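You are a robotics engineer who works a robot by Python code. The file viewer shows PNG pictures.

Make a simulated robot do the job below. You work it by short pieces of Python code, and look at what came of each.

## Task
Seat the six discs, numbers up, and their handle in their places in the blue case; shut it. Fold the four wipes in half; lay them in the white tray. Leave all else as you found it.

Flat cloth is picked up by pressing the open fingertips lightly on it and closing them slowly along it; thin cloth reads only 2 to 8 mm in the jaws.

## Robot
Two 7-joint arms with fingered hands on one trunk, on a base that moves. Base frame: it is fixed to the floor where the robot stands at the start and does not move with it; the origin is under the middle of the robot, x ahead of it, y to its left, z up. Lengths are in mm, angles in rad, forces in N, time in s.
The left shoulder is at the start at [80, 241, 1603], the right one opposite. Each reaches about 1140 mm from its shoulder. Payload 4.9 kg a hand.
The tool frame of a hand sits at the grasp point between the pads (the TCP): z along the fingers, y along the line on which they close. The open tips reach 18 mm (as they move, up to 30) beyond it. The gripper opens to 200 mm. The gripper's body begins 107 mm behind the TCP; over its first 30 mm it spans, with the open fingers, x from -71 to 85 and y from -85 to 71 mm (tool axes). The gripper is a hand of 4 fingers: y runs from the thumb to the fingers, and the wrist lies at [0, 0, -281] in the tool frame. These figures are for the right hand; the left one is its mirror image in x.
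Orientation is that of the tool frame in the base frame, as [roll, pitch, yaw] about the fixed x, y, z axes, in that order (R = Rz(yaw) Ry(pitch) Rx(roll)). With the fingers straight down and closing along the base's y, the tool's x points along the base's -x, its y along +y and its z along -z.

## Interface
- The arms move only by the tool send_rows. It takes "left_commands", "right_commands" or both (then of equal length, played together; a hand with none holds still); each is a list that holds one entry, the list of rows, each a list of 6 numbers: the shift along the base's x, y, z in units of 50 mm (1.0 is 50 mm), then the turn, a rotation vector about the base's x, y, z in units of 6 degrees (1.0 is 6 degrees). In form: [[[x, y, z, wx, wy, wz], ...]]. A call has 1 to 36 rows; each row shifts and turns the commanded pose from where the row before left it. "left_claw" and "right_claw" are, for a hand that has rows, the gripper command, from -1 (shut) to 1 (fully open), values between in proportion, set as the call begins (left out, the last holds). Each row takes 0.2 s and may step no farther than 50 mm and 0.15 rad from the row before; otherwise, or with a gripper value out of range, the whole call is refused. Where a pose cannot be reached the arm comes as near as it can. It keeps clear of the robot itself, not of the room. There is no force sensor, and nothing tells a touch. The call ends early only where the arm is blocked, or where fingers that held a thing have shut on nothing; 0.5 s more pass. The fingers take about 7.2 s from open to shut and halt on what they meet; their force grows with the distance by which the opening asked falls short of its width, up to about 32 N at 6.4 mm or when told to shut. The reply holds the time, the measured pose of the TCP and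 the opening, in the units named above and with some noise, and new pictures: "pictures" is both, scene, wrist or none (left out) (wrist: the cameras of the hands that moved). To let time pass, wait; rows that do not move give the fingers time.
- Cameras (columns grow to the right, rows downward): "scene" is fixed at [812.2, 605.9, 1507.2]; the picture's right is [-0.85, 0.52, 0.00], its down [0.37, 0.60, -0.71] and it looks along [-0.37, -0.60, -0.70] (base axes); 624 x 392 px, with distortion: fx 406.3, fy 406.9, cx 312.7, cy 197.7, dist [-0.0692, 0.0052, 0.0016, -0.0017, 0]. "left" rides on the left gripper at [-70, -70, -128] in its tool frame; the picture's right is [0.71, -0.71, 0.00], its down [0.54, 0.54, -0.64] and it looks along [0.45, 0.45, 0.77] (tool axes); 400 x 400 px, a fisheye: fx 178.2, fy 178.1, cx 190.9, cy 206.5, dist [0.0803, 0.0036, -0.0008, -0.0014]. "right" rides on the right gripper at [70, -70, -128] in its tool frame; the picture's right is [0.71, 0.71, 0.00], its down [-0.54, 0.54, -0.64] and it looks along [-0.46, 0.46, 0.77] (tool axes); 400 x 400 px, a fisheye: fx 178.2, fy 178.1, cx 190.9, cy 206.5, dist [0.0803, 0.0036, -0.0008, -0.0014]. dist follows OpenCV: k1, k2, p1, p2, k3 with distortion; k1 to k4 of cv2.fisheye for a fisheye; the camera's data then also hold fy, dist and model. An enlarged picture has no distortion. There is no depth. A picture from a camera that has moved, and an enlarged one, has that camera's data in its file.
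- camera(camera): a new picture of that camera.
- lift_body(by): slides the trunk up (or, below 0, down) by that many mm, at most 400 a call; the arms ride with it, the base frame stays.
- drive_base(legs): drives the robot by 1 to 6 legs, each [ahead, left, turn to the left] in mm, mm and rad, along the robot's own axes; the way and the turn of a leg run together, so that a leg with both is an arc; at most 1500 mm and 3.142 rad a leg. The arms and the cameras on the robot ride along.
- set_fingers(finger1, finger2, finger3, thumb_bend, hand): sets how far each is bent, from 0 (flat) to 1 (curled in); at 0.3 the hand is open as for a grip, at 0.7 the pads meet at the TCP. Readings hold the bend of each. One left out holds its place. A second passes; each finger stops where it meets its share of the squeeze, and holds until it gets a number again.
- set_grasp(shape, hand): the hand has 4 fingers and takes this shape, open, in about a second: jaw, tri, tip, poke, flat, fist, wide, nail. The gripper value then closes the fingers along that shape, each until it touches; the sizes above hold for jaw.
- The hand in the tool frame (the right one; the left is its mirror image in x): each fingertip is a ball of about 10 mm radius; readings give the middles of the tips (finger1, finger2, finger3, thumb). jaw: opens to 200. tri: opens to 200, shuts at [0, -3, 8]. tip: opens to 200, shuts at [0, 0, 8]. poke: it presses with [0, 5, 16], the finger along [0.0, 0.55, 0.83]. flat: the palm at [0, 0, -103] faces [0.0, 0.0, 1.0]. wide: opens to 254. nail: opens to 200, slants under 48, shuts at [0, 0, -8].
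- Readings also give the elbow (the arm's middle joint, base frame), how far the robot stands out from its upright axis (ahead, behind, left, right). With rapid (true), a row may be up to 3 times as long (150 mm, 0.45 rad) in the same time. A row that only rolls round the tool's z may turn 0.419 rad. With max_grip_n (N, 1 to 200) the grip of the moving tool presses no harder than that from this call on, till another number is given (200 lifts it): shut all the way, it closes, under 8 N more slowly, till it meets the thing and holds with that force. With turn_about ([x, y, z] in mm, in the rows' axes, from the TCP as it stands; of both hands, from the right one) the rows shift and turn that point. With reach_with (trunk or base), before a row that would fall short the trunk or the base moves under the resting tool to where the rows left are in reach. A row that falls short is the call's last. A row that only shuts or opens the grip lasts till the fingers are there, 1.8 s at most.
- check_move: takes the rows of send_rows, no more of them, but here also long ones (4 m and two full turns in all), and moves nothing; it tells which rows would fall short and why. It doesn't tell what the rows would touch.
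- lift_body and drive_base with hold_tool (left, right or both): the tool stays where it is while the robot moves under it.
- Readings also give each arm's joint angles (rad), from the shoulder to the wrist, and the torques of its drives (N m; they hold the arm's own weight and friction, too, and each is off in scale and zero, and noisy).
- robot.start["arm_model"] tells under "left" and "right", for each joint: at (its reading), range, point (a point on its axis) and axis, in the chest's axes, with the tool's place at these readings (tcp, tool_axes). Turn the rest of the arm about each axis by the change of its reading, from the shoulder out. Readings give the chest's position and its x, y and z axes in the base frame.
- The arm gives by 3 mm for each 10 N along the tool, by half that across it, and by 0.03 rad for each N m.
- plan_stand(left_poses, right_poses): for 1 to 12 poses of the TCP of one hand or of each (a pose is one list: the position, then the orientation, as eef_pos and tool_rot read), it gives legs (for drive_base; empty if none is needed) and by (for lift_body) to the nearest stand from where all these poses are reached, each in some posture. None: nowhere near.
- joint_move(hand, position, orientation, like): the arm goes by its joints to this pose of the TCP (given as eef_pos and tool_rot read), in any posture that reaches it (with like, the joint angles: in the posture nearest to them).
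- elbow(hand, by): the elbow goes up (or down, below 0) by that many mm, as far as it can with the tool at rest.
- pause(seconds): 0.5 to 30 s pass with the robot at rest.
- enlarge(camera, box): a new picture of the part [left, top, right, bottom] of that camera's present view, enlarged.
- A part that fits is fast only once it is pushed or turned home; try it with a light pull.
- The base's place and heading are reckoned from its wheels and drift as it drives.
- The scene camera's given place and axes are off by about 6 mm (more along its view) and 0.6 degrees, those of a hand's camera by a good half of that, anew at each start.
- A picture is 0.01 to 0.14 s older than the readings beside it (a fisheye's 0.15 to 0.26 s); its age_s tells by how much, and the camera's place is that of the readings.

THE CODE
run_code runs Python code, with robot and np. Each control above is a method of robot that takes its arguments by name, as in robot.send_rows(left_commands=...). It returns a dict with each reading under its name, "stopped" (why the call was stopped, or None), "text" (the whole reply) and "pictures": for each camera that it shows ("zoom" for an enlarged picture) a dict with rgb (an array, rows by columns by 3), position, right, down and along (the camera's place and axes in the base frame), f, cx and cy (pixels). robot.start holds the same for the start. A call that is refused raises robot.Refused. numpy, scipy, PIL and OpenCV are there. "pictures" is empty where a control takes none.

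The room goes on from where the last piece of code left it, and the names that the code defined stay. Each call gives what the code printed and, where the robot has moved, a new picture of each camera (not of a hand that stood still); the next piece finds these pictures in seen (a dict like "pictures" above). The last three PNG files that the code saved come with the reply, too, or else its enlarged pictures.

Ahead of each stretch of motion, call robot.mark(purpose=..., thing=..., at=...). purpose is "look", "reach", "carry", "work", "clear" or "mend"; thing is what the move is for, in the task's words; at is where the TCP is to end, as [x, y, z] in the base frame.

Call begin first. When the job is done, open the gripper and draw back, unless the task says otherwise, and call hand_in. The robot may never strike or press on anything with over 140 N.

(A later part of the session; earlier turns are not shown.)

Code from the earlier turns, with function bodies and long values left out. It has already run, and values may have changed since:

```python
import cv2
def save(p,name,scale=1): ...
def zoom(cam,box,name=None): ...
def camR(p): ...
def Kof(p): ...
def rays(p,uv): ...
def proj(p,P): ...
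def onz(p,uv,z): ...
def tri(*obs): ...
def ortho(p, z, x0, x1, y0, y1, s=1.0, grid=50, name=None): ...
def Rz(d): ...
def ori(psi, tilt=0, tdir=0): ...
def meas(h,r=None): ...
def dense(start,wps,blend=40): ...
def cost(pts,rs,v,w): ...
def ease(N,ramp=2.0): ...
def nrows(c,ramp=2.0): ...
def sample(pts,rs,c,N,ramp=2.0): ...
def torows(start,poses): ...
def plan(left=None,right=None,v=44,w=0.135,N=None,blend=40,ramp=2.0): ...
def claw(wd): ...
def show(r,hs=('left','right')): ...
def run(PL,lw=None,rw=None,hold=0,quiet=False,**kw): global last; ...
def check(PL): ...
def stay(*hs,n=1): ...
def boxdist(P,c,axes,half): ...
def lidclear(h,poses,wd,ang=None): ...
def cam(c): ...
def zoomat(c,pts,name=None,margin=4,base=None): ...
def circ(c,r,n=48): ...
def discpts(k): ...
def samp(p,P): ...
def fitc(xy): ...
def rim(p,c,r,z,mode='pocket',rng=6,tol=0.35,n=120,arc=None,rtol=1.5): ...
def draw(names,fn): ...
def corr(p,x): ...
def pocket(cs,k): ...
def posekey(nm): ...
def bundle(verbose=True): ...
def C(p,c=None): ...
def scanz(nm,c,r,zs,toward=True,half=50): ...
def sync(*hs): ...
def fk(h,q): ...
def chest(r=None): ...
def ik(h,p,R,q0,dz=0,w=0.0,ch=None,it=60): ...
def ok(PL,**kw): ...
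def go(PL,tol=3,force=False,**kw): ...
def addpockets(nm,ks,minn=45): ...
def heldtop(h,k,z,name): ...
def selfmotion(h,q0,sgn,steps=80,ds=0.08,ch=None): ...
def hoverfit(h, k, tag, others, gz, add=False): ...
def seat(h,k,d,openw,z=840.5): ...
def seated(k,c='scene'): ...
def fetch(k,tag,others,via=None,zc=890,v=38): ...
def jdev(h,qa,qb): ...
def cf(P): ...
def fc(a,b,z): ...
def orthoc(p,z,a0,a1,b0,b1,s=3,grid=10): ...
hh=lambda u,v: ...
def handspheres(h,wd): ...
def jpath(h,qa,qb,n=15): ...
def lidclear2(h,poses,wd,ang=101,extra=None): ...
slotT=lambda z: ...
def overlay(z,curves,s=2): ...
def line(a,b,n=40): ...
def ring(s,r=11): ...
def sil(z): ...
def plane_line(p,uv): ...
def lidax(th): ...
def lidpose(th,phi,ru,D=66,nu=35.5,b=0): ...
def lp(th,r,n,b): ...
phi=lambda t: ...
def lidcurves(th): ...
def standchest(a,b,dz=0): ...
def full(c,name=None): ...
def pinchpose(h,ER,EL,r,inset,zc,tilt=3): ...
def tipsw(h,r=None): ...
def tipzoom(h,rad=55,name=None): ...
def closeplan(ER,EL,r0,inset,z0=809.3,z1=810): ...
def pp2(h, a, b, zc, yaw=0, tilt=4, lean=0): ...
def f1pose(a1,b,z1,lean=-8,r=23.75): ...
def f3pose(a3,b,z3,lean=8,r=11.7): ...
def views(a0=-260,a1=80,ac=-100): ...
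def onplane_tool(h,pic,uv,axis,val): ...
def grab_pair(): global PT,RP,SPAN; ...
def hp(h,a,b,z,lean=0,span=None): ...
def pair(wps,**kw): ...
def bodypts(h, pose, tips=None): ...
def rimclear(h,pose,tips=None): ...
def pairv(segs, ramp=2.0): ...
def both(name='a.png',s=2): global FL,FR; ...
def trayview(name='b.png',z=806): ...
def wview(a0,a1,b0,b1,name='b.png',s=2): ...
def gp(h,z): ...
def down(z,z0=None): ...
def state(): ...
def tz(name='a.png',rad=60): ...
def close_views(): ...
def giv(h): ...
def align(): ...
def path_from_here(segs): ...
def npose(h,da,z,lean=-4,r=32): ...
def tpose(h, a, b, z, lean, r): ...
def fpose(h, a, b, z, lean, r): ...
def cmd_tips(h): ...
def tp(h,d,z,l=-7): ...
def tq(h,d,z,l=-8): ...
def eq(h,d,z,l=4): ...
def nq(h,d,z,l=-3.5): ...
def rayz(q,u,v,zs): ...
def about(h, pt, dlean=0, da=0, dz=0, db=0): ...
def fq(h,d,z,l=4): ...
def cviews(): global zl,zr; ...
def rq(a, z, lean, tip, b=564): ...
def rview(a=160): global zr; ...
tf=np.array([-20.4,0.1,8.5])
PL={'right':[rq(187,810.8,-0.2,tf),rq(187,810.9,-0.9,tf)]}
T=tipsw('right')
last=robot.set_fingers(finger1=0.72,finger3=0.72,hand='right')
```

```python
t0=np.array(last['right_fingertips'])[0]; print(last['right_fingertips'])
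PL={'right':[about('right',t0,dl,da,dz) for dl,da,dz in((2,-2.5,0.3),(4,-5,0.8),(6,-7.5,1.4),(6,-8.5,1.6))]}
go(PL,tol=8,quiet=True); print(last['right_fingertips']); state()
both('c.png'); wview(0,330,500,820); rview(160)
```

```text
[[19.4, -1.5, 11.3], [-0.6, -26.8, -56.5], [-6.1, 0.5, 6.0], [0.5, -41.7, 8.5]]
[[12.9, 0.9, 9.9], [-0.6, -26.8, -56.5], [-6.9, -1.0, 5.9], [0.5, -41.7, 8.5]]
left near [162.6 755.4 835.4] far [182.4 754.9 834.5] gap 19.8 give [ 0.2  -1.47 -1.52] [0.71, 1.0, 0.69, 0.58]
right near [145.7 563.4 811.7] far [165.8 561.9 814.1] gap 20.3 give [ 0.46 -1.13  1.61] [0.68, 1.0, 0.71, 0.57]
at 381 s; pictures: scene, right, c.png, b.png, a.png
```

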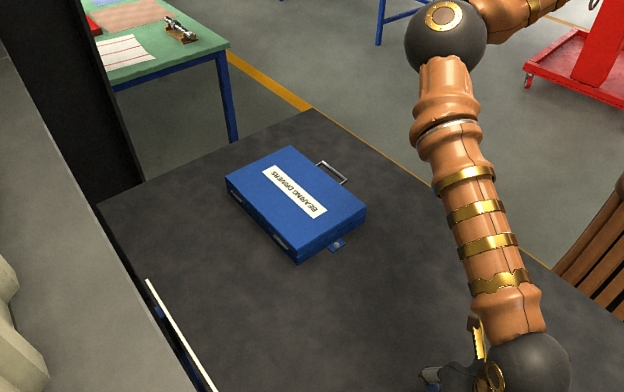

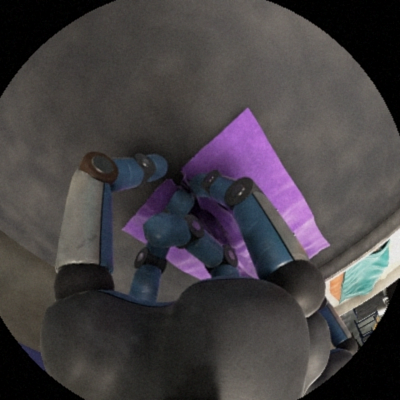

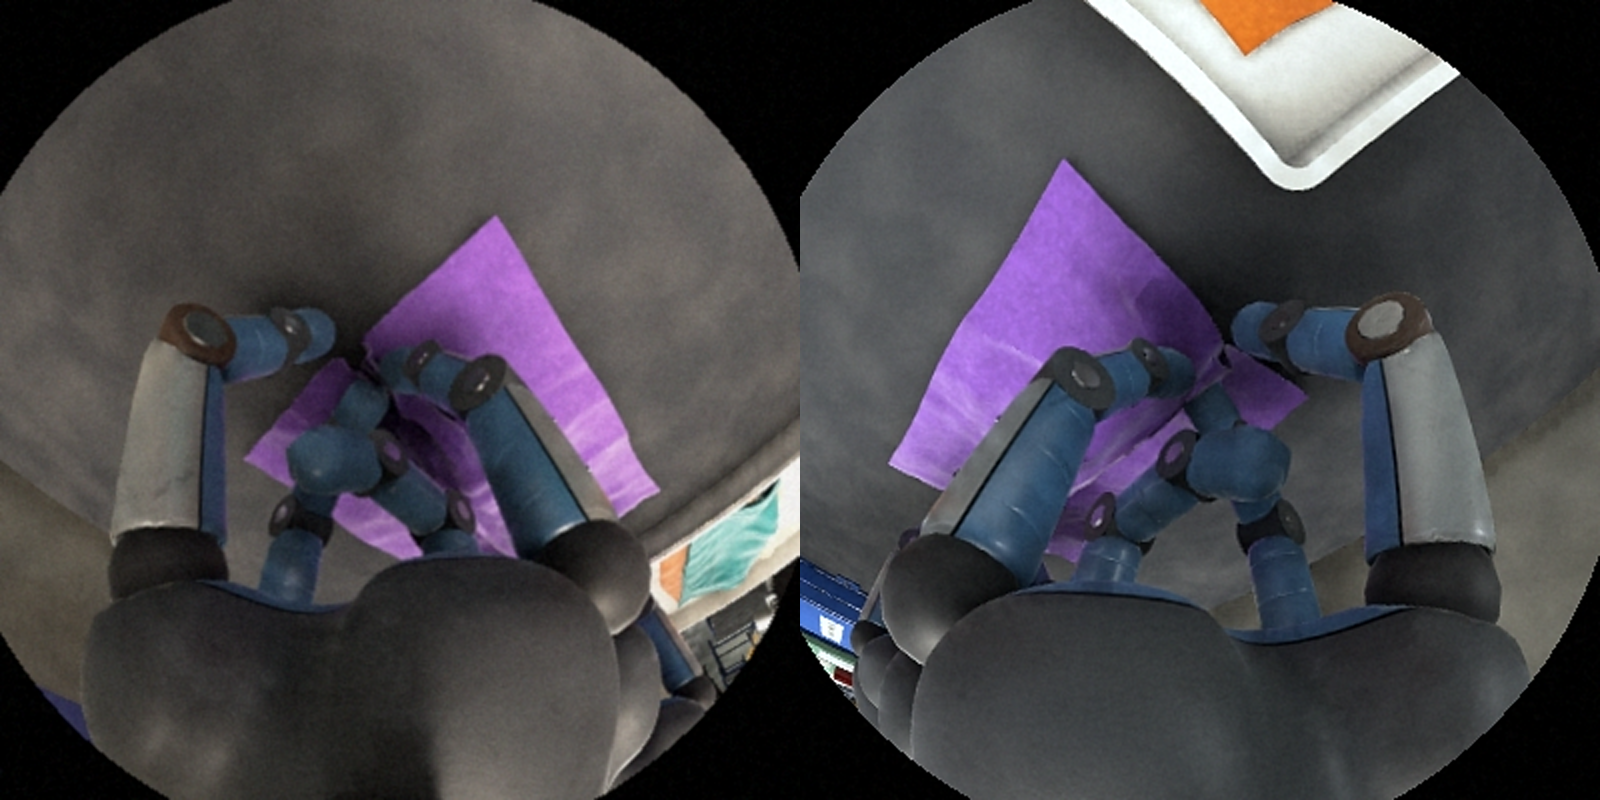

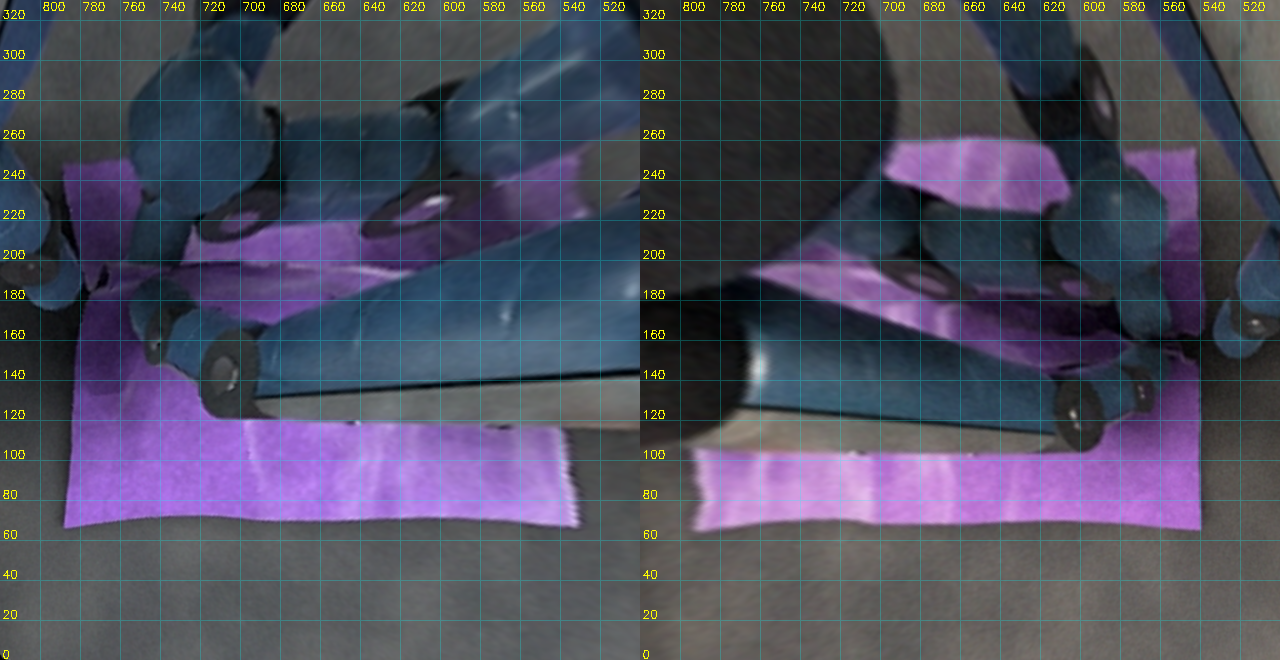

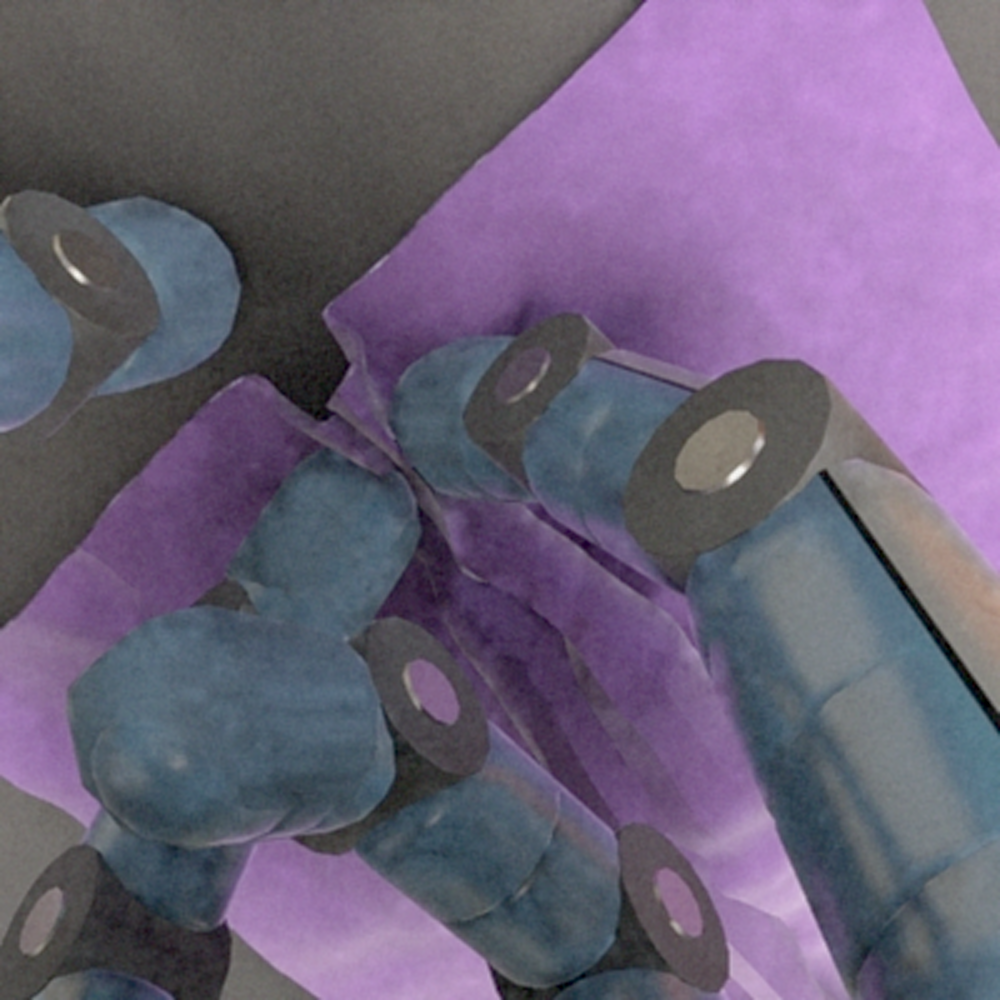

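```python
tm=np.array([2.,0,8])
robot.mark(purpose='carry',thing='purple wipe',at=[float(v) for v in about('right',tm,-4.6,8,42)[0]])
PL={'right':[about('right',tm,dl,da,dz) for dl,da,dz in((0,0,3),(-0.5,0.5,9),(-1.5,2,17),(-2.8,4,26),(-4,6.5,35),(-4.6,8,41),(-4.6,8,43))],
    'left':[about('left',tm*np.array([-1,1,1]),0,da,dz) for da,dz in((0,0),(0,0),(-1,1),(-3,5),(-5,12),(-7,18),(-7,20))]}
go(PL,tol=6,quiet=True); print(last['right_fingertips']); state()
both('c.png'); wview(0,330,500,820)
zl=zoomat('left',np.array([fc(165+i*35,757+j,z) for i in(-1,1) for j,z in((25,820),(-40,865))]))
zr=zoomat('right',np.array([fc(165+i*35,562+j,z) for i in(-1,1) for j,z in((-25,820),(40,865))]))
save(np.hstack([cv2.resize(np.clip((q['rgb']/255.)**0.6*255,0,255).astype(np.uint8),(760,760),interpolation=cv2.INTER_CUBIC) for q in(zr,zl)]),'a.png')
```

```text
[[12.7, 1.4, 10.2], [-0.6, -26.8, -56.5], [-8.0, 0.2, 5.5], [0.5, -41.7, 8.5]]
left near [155.6 755.6 855.6] far [175.4 755.  854.7] gap 19.8 give [ 0.13 -1.34 -1.32] [0.71, 1.0, 0.69, 0.58]
right near [153.  563.4 851.4] far [173.7 562.6 856. ] gap 21.3 give [-0.44 -1.71 -0.49] [0.68, 1.0, 0.71, 0.57]
at 383 s; pictures: scene, right, left, c.png, b.png, a.png
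```

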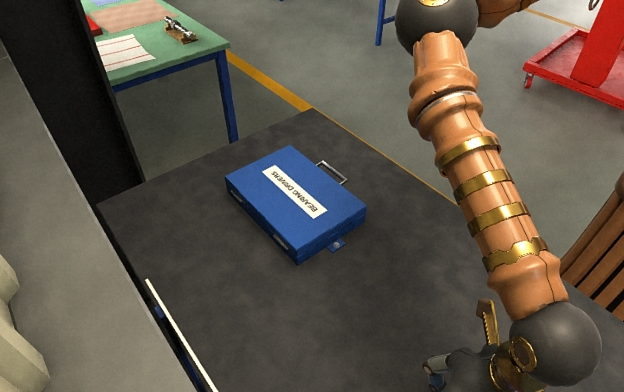

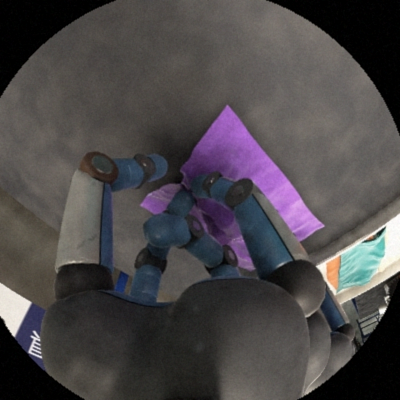

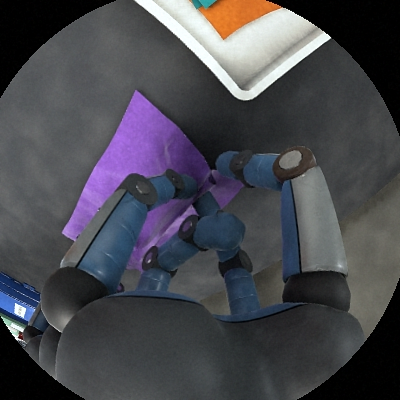

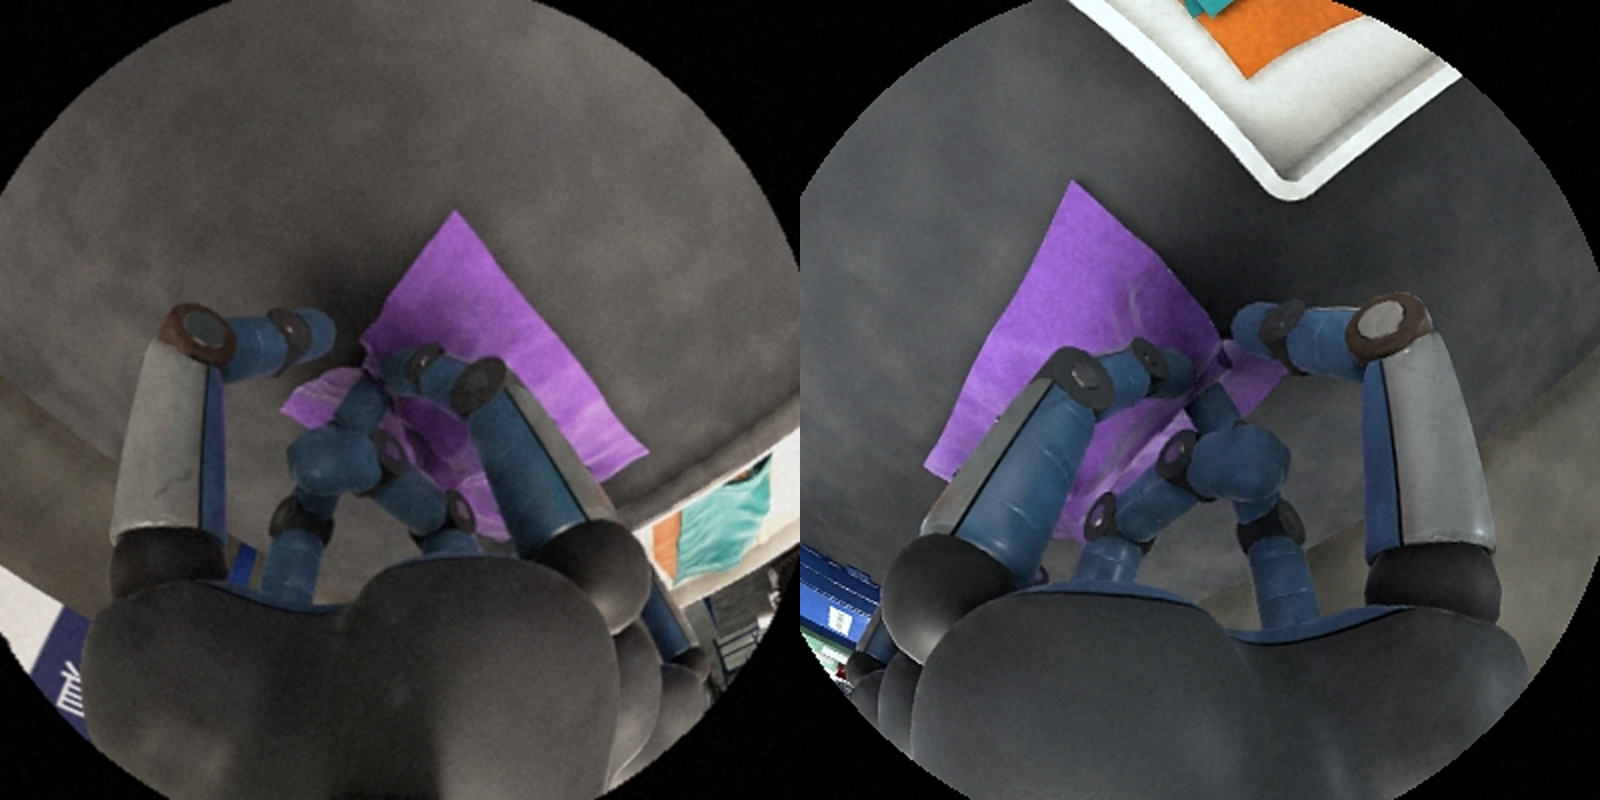

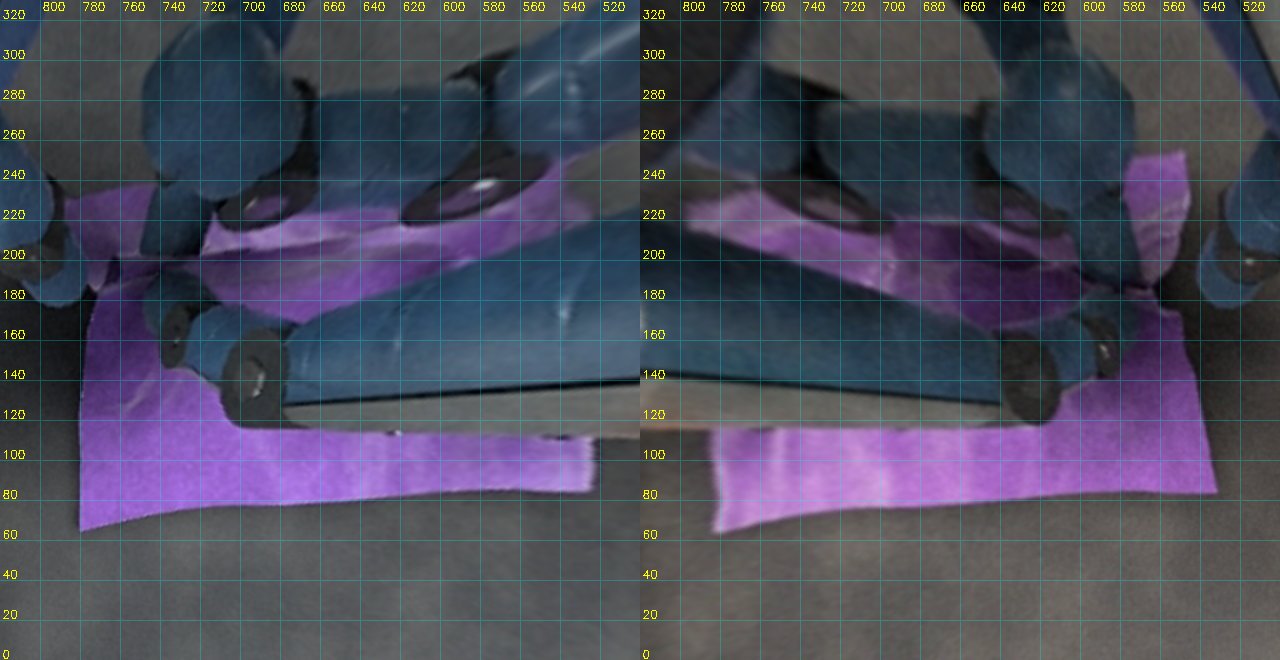

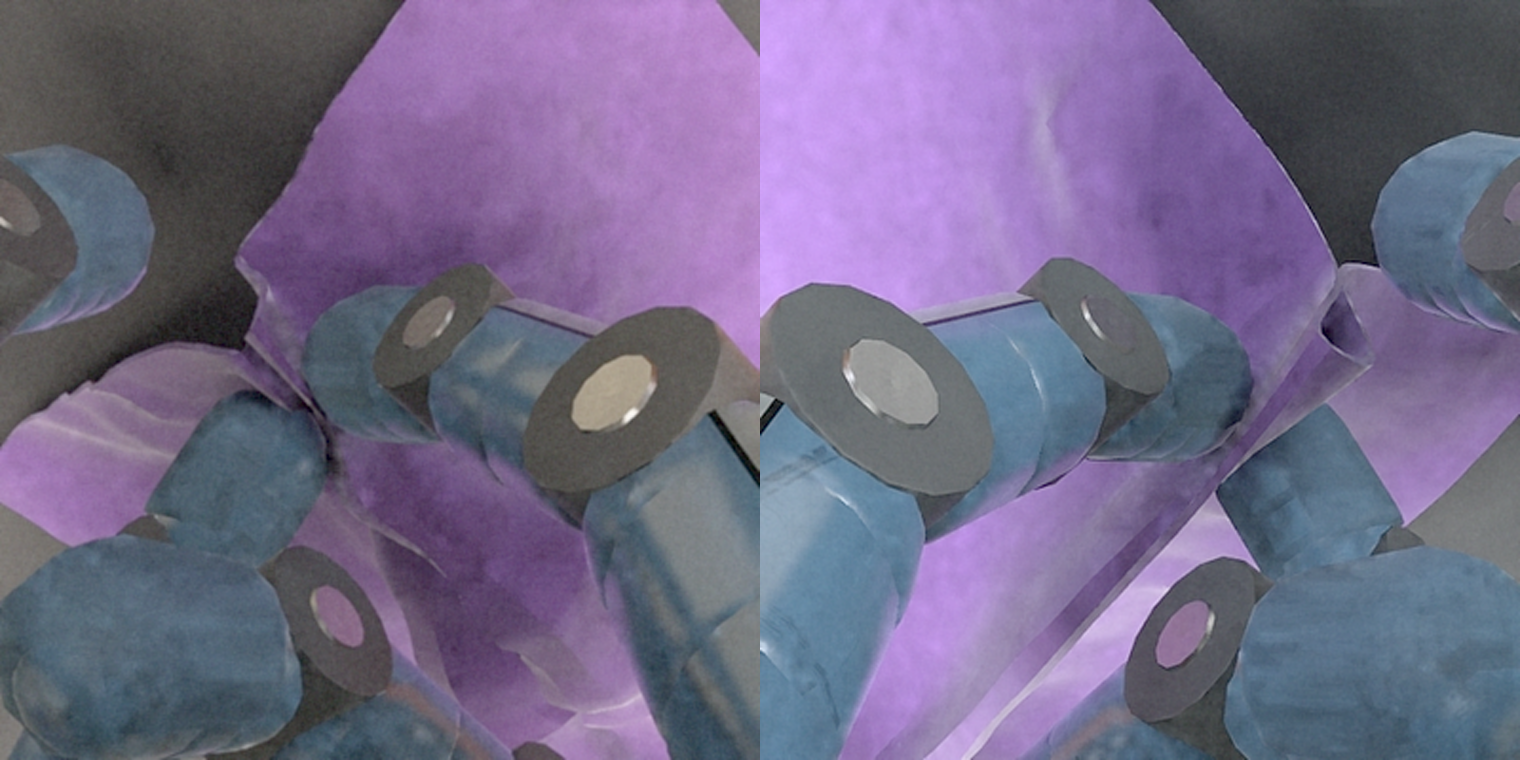

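```python
tn=np.array([12.7,1.0,10.0])
robot.mark(purpose='mend',thing='purple wipe',at=[float(v) for v in rq(154,811.4,0,tn,b=563.5)[0]])
PL={'right':[rq(a,z,l,tn,b=564.5) for a,z,l in((153.5,848,0.5),(153.5,841,0.5),(153.5,833,0.3),(153.5,826,0),(153.5,823,0))]}
go(PL,tol=6,quiet=True); print(last['right_fingertips']); state()
both('c.png'); wview(0,330,500,820); rview(168)
```

```text
[[12.7, 1.4, 10.2], [-0.6, -26.8, -56.5], [-8.0, 0.2, 5.5], [0.5, -41.7, 8.5]]
left near [155.6 755.6 855.4] far [175.4 755.  854.5] gap 19.8 give [ 0.13 -1.34 -1.52] [0.71, 1.0, 0.69, 0.58]
right near [153.  563.7 822.8] far [173.7 562.9 827.6] gap 21.3 give [-0.33 -1.26 -0.25] [0.68, 1.0, 0.71, 0.57]
at 385 s; pictures: scene, right, c.png, b.png, a.png
```

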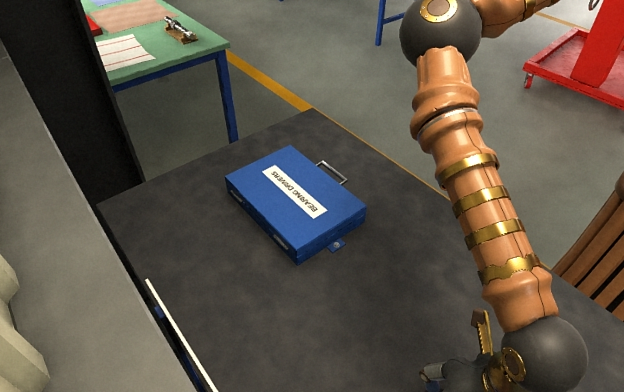

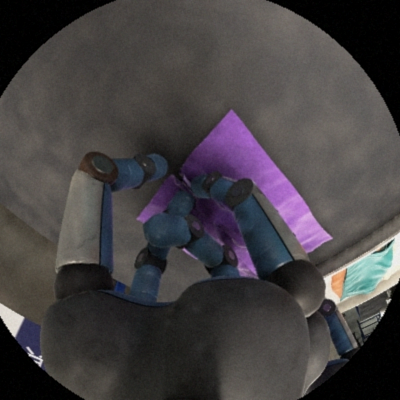

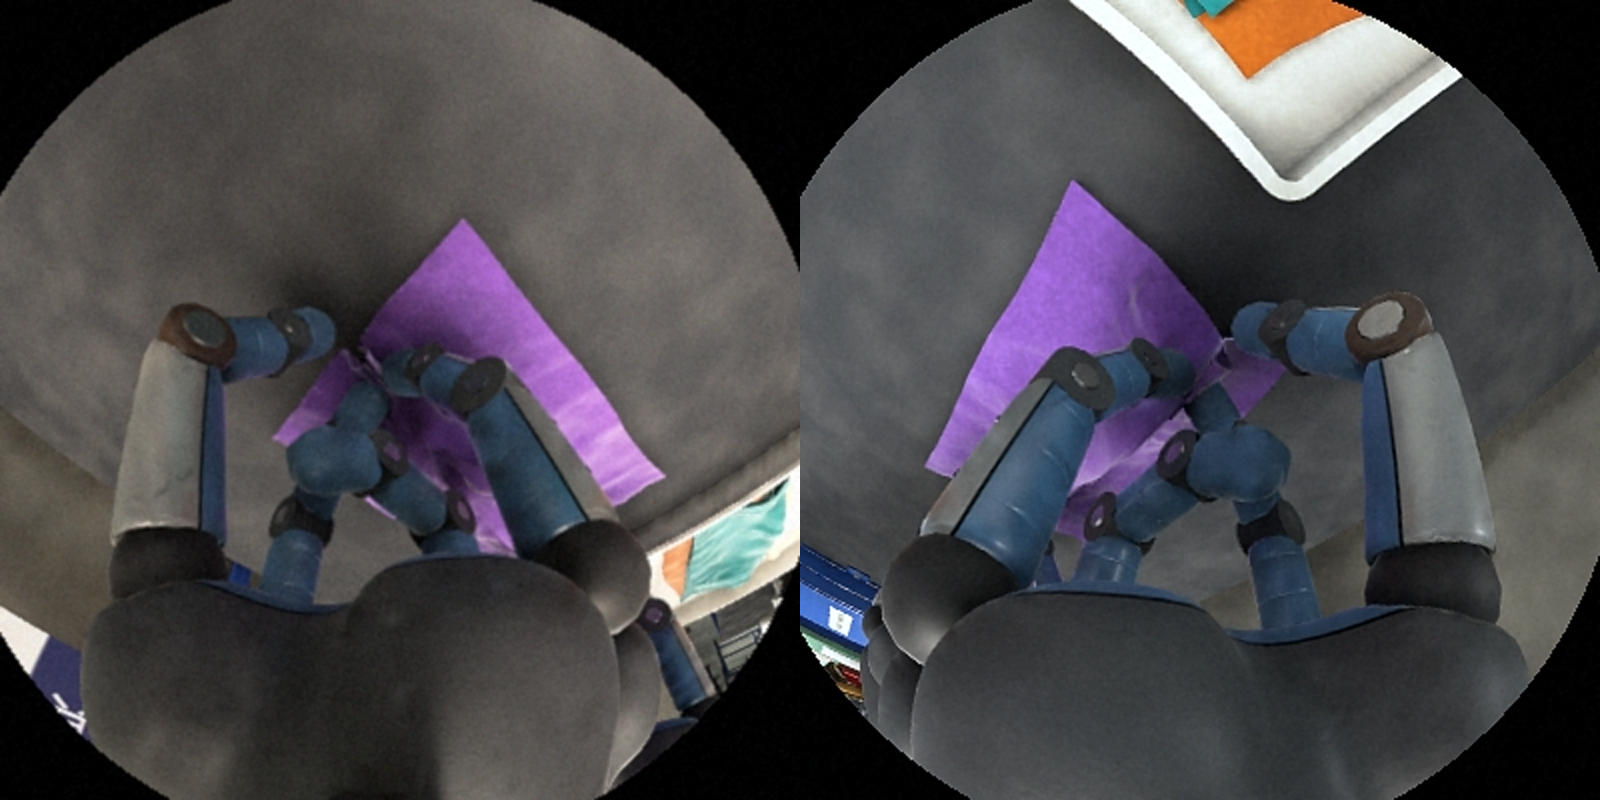

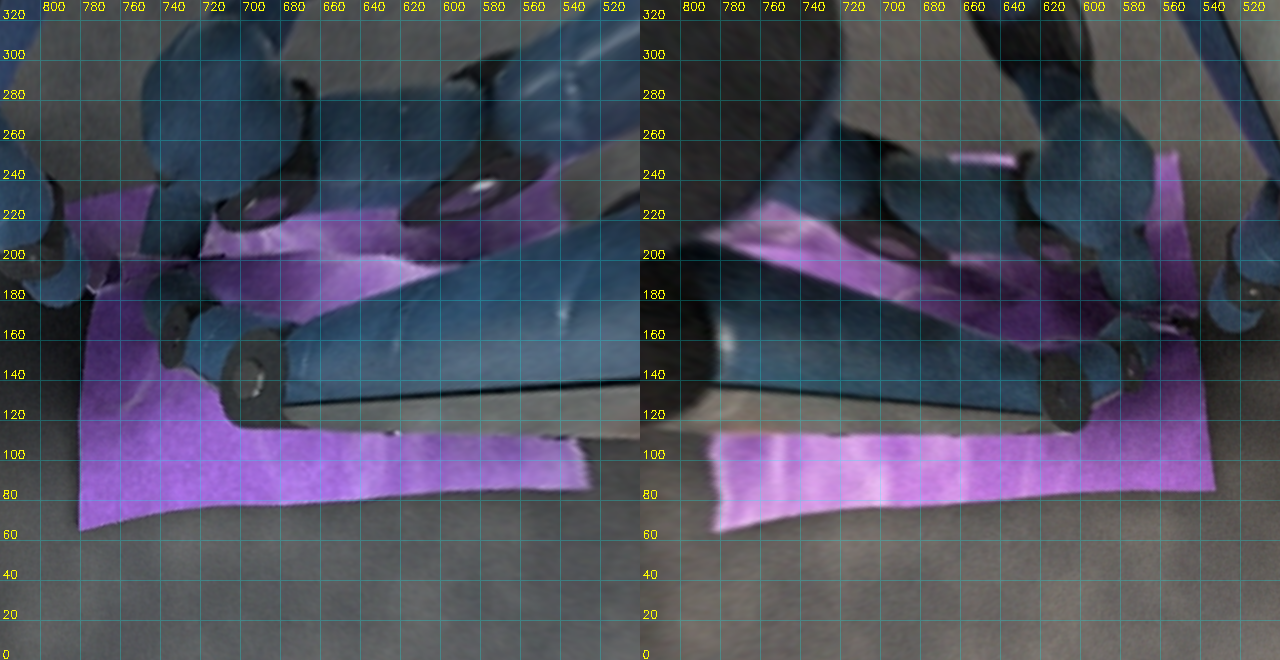

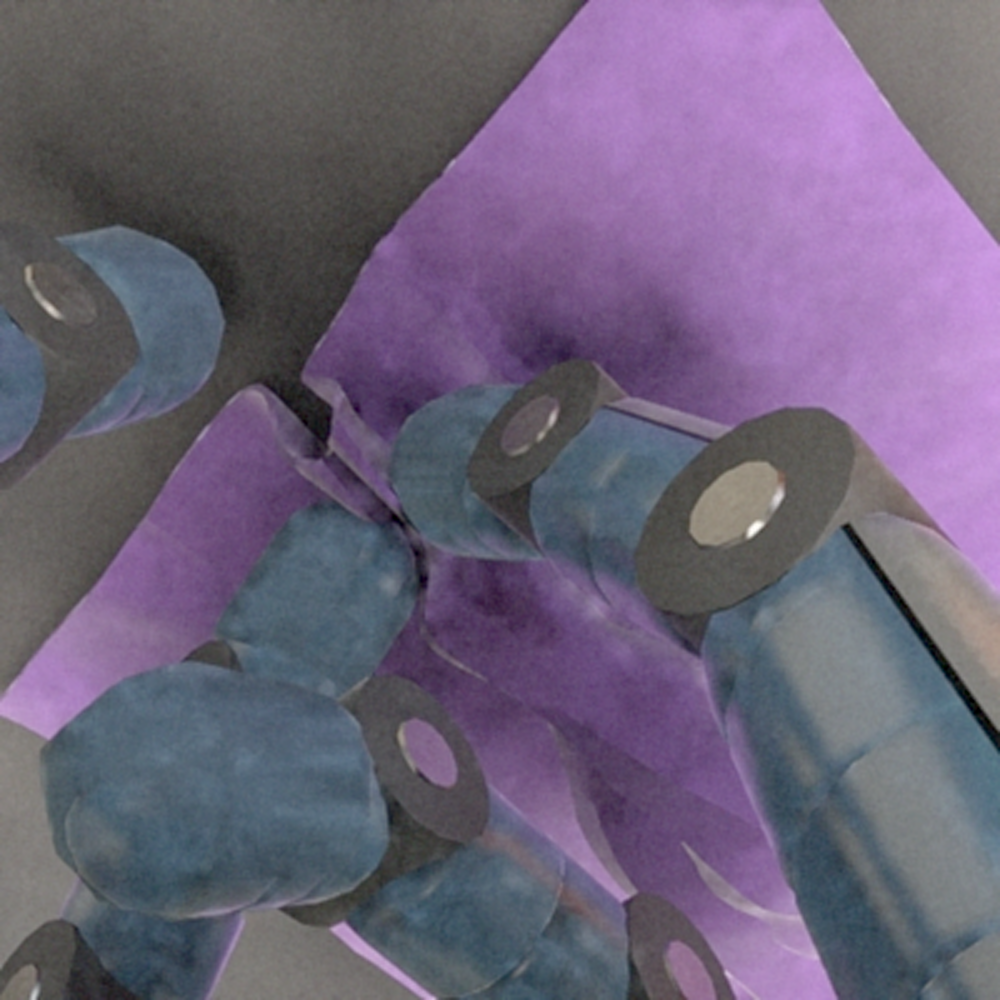

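```python
last=robot.set_fingers(finger1=0.68,finger3=0.665,hand='right')
T=np.array(last['right_fingertips']); print(T); state()
tn=np.array([T[0][0],0.5,8.2])
a0=tipsw('right')[0][0]
PL={'right':[rq(a,z,0,tn,b=564.5) for a,z in((a0+1.5,822),(a0+4.5,818),(160.5,815),(163.5,813.6),(164,813.4))]}
go(PL,tol=6,quiet=True); print(last['right_fingertips']); state()
both('c.png'); wview(0,330,500,820); rview(178)
```

```text
[[ 15.7  -0.8   7.9]
 [ -0.6 -26.8 -56.5]
 [-18.8   0.1   7.7]
 [  0.5 -41.7   8.5]]
left near [155.6 755.6 855.4] far [175.4 755.  854.5] gap 19.8 give [ 0.13 -1.34 -1.52] [0.71, 1.0, 0.69, 0.58]
right near [149.9 561.7 825.5] far [184.4 562.7 825.6] gap 34.5 give [-0.43 -1.26 -0.05] [0.68, 1.0, 0.66, 0.57]
[[15.7, -0.8, 7.9], [-0.6, -26.8, -56.5], [-19.6, 0.1, 7.3], [0.5, -41.7, 8.5]]
left near [155.5 755.6 855.5] far [175.3 755.  854.6] gap 19.8 give [ 0.03 -1.34 -1.42] [0.71, 1.0, 0.69, 0.58]
right near [163.2 562.7 814. ] far [198.5 563.8 814.5] gap 35.3 give [-0.76 -0.64 -0.11] [0.68, 1.0, 0.66, 0.57]
at 387 s; pictures: scene, right, c.png, b.png, a.png
```

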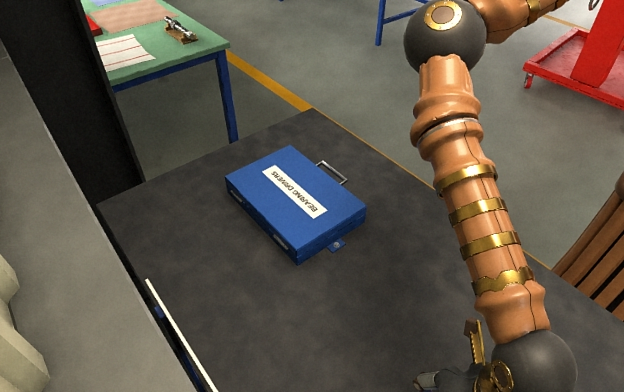

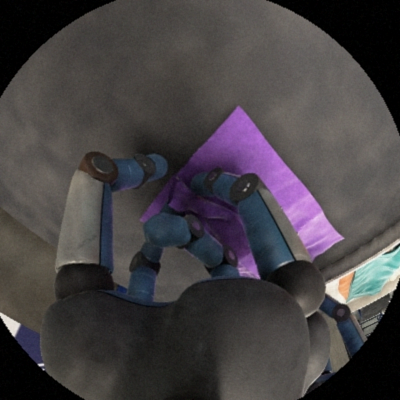

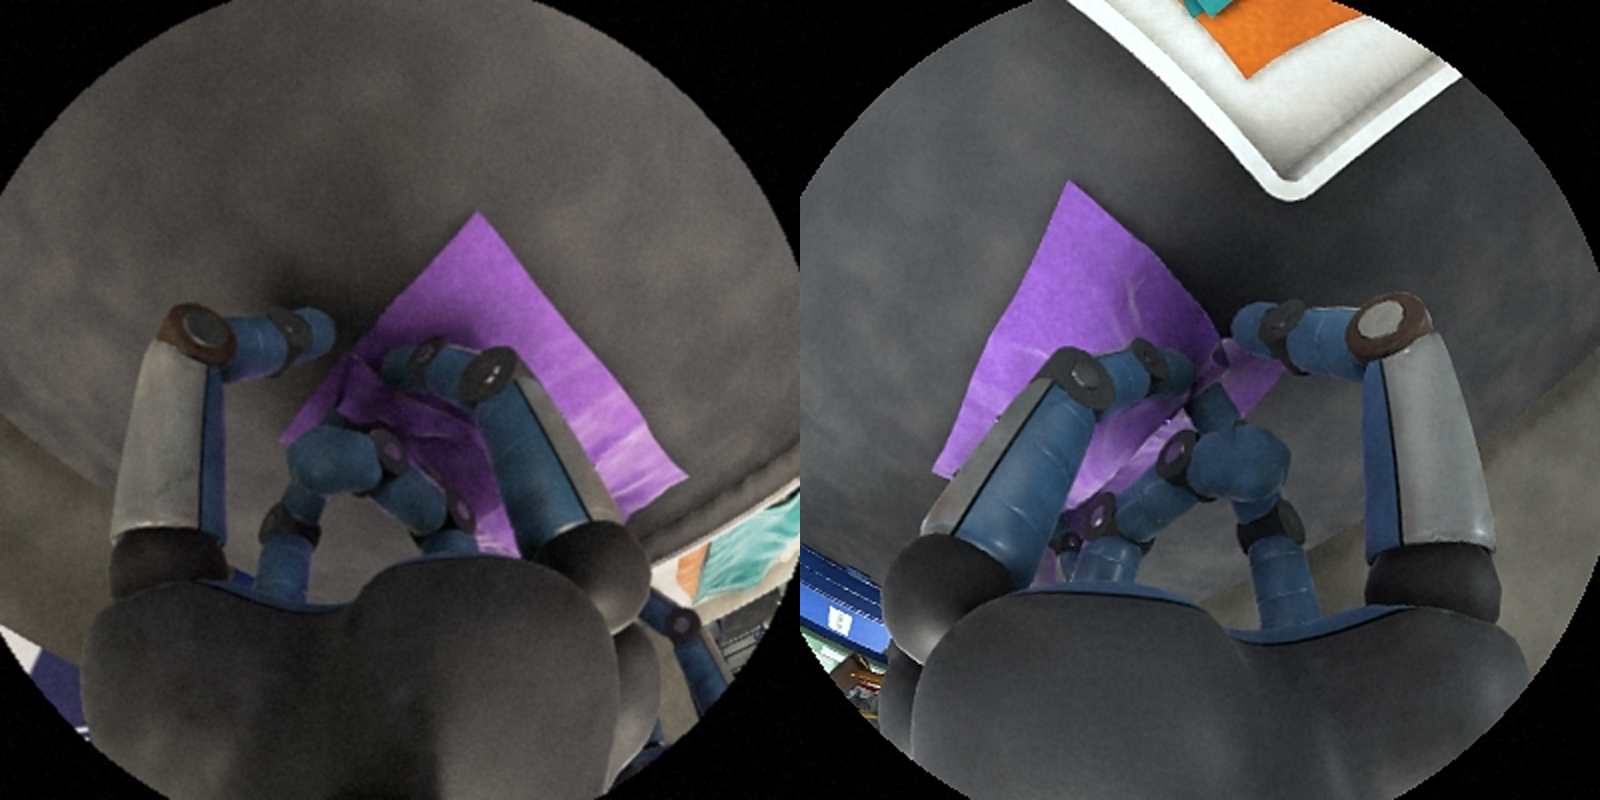

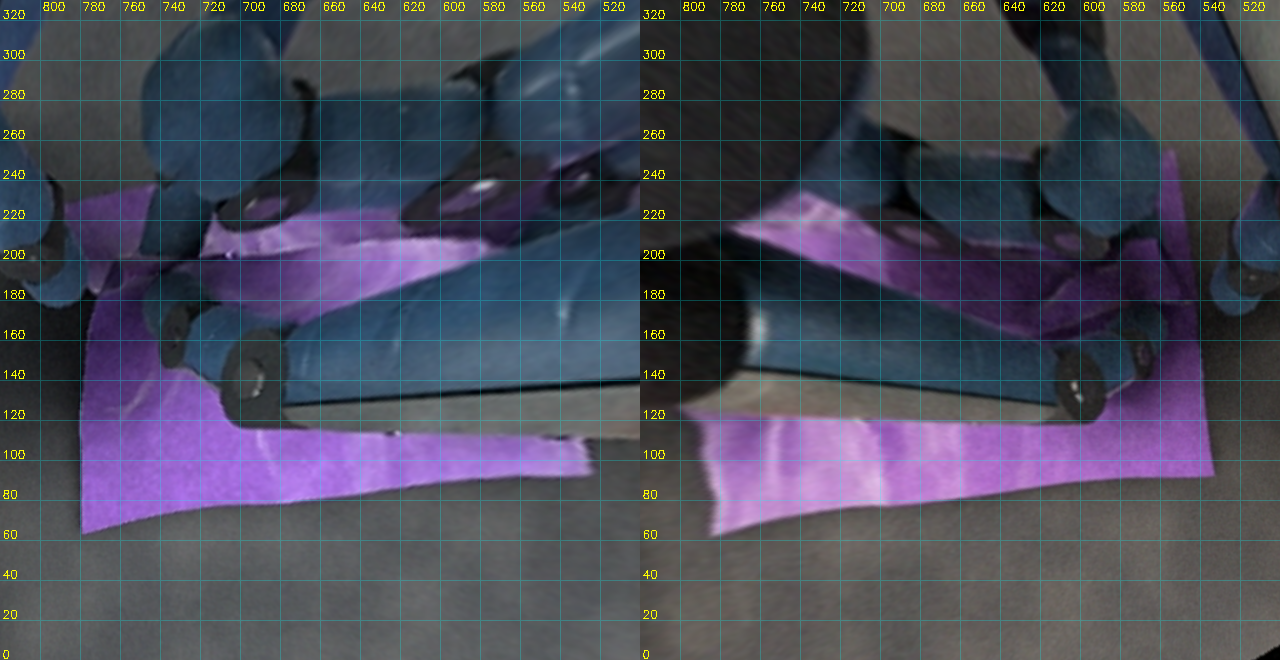

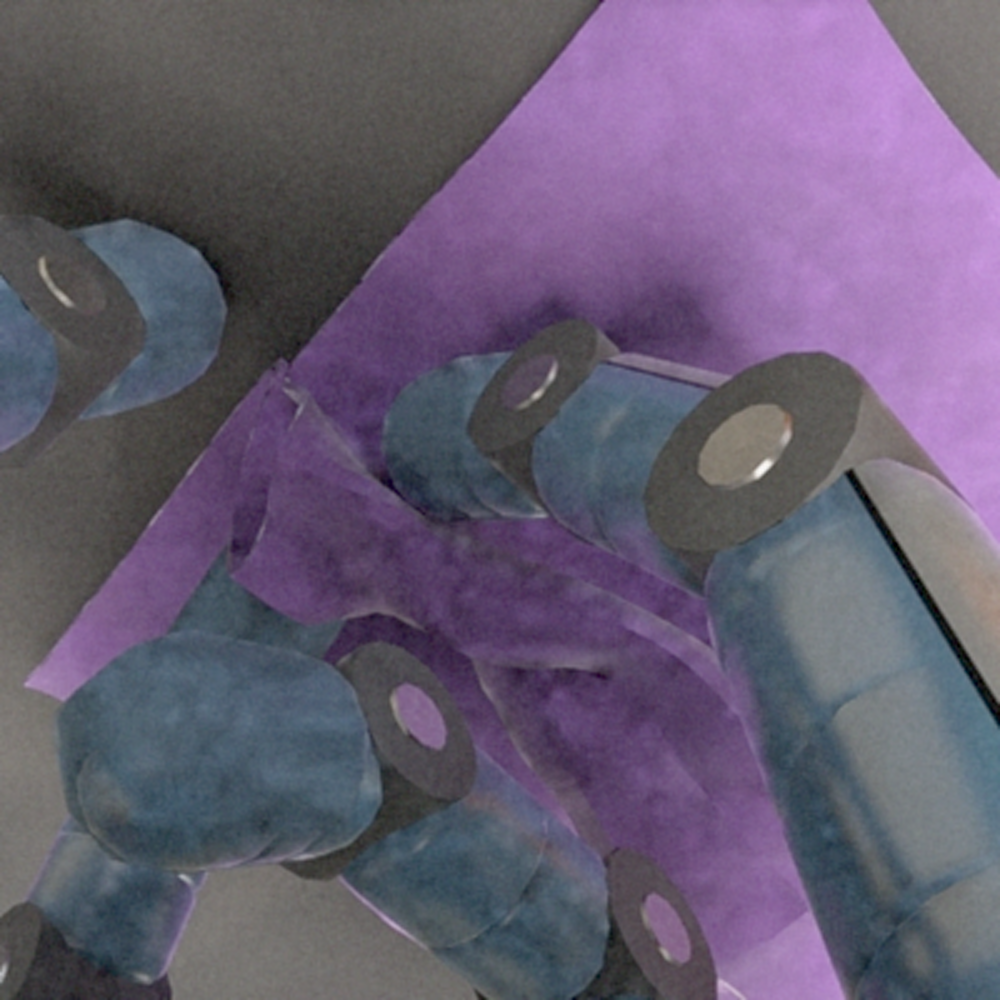

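```python
last=robot.set_fingers(finger1=0.72,finger3=0.72,hand='right'); print(last['right_fingertips']); state()
both('c.png'); wview(0,330,500,820); rview(178)
```

```text
[[7.8, -0.5, 7.1], [-0.6, -26.8, -56.5], [-12.5, -0.2, 7.8], [0.5, -41.7, 8.5]]
left near [155.6 755.6 855.4] far [175.4 755.  854.5] gap 19.8 give [ 0.13 -1.34 -1.52] [0.71, 1.0, 0.69, 0.58]
right near [171.1 563.  814.7] far [191.4 563.4 814. ] gap 20.3 give [-0.76 -0.74 -0.11] [0.71, 1.0, 0.69, 0.57]
at 388 s; pictures: scene, c.png, b.png, a.png
```

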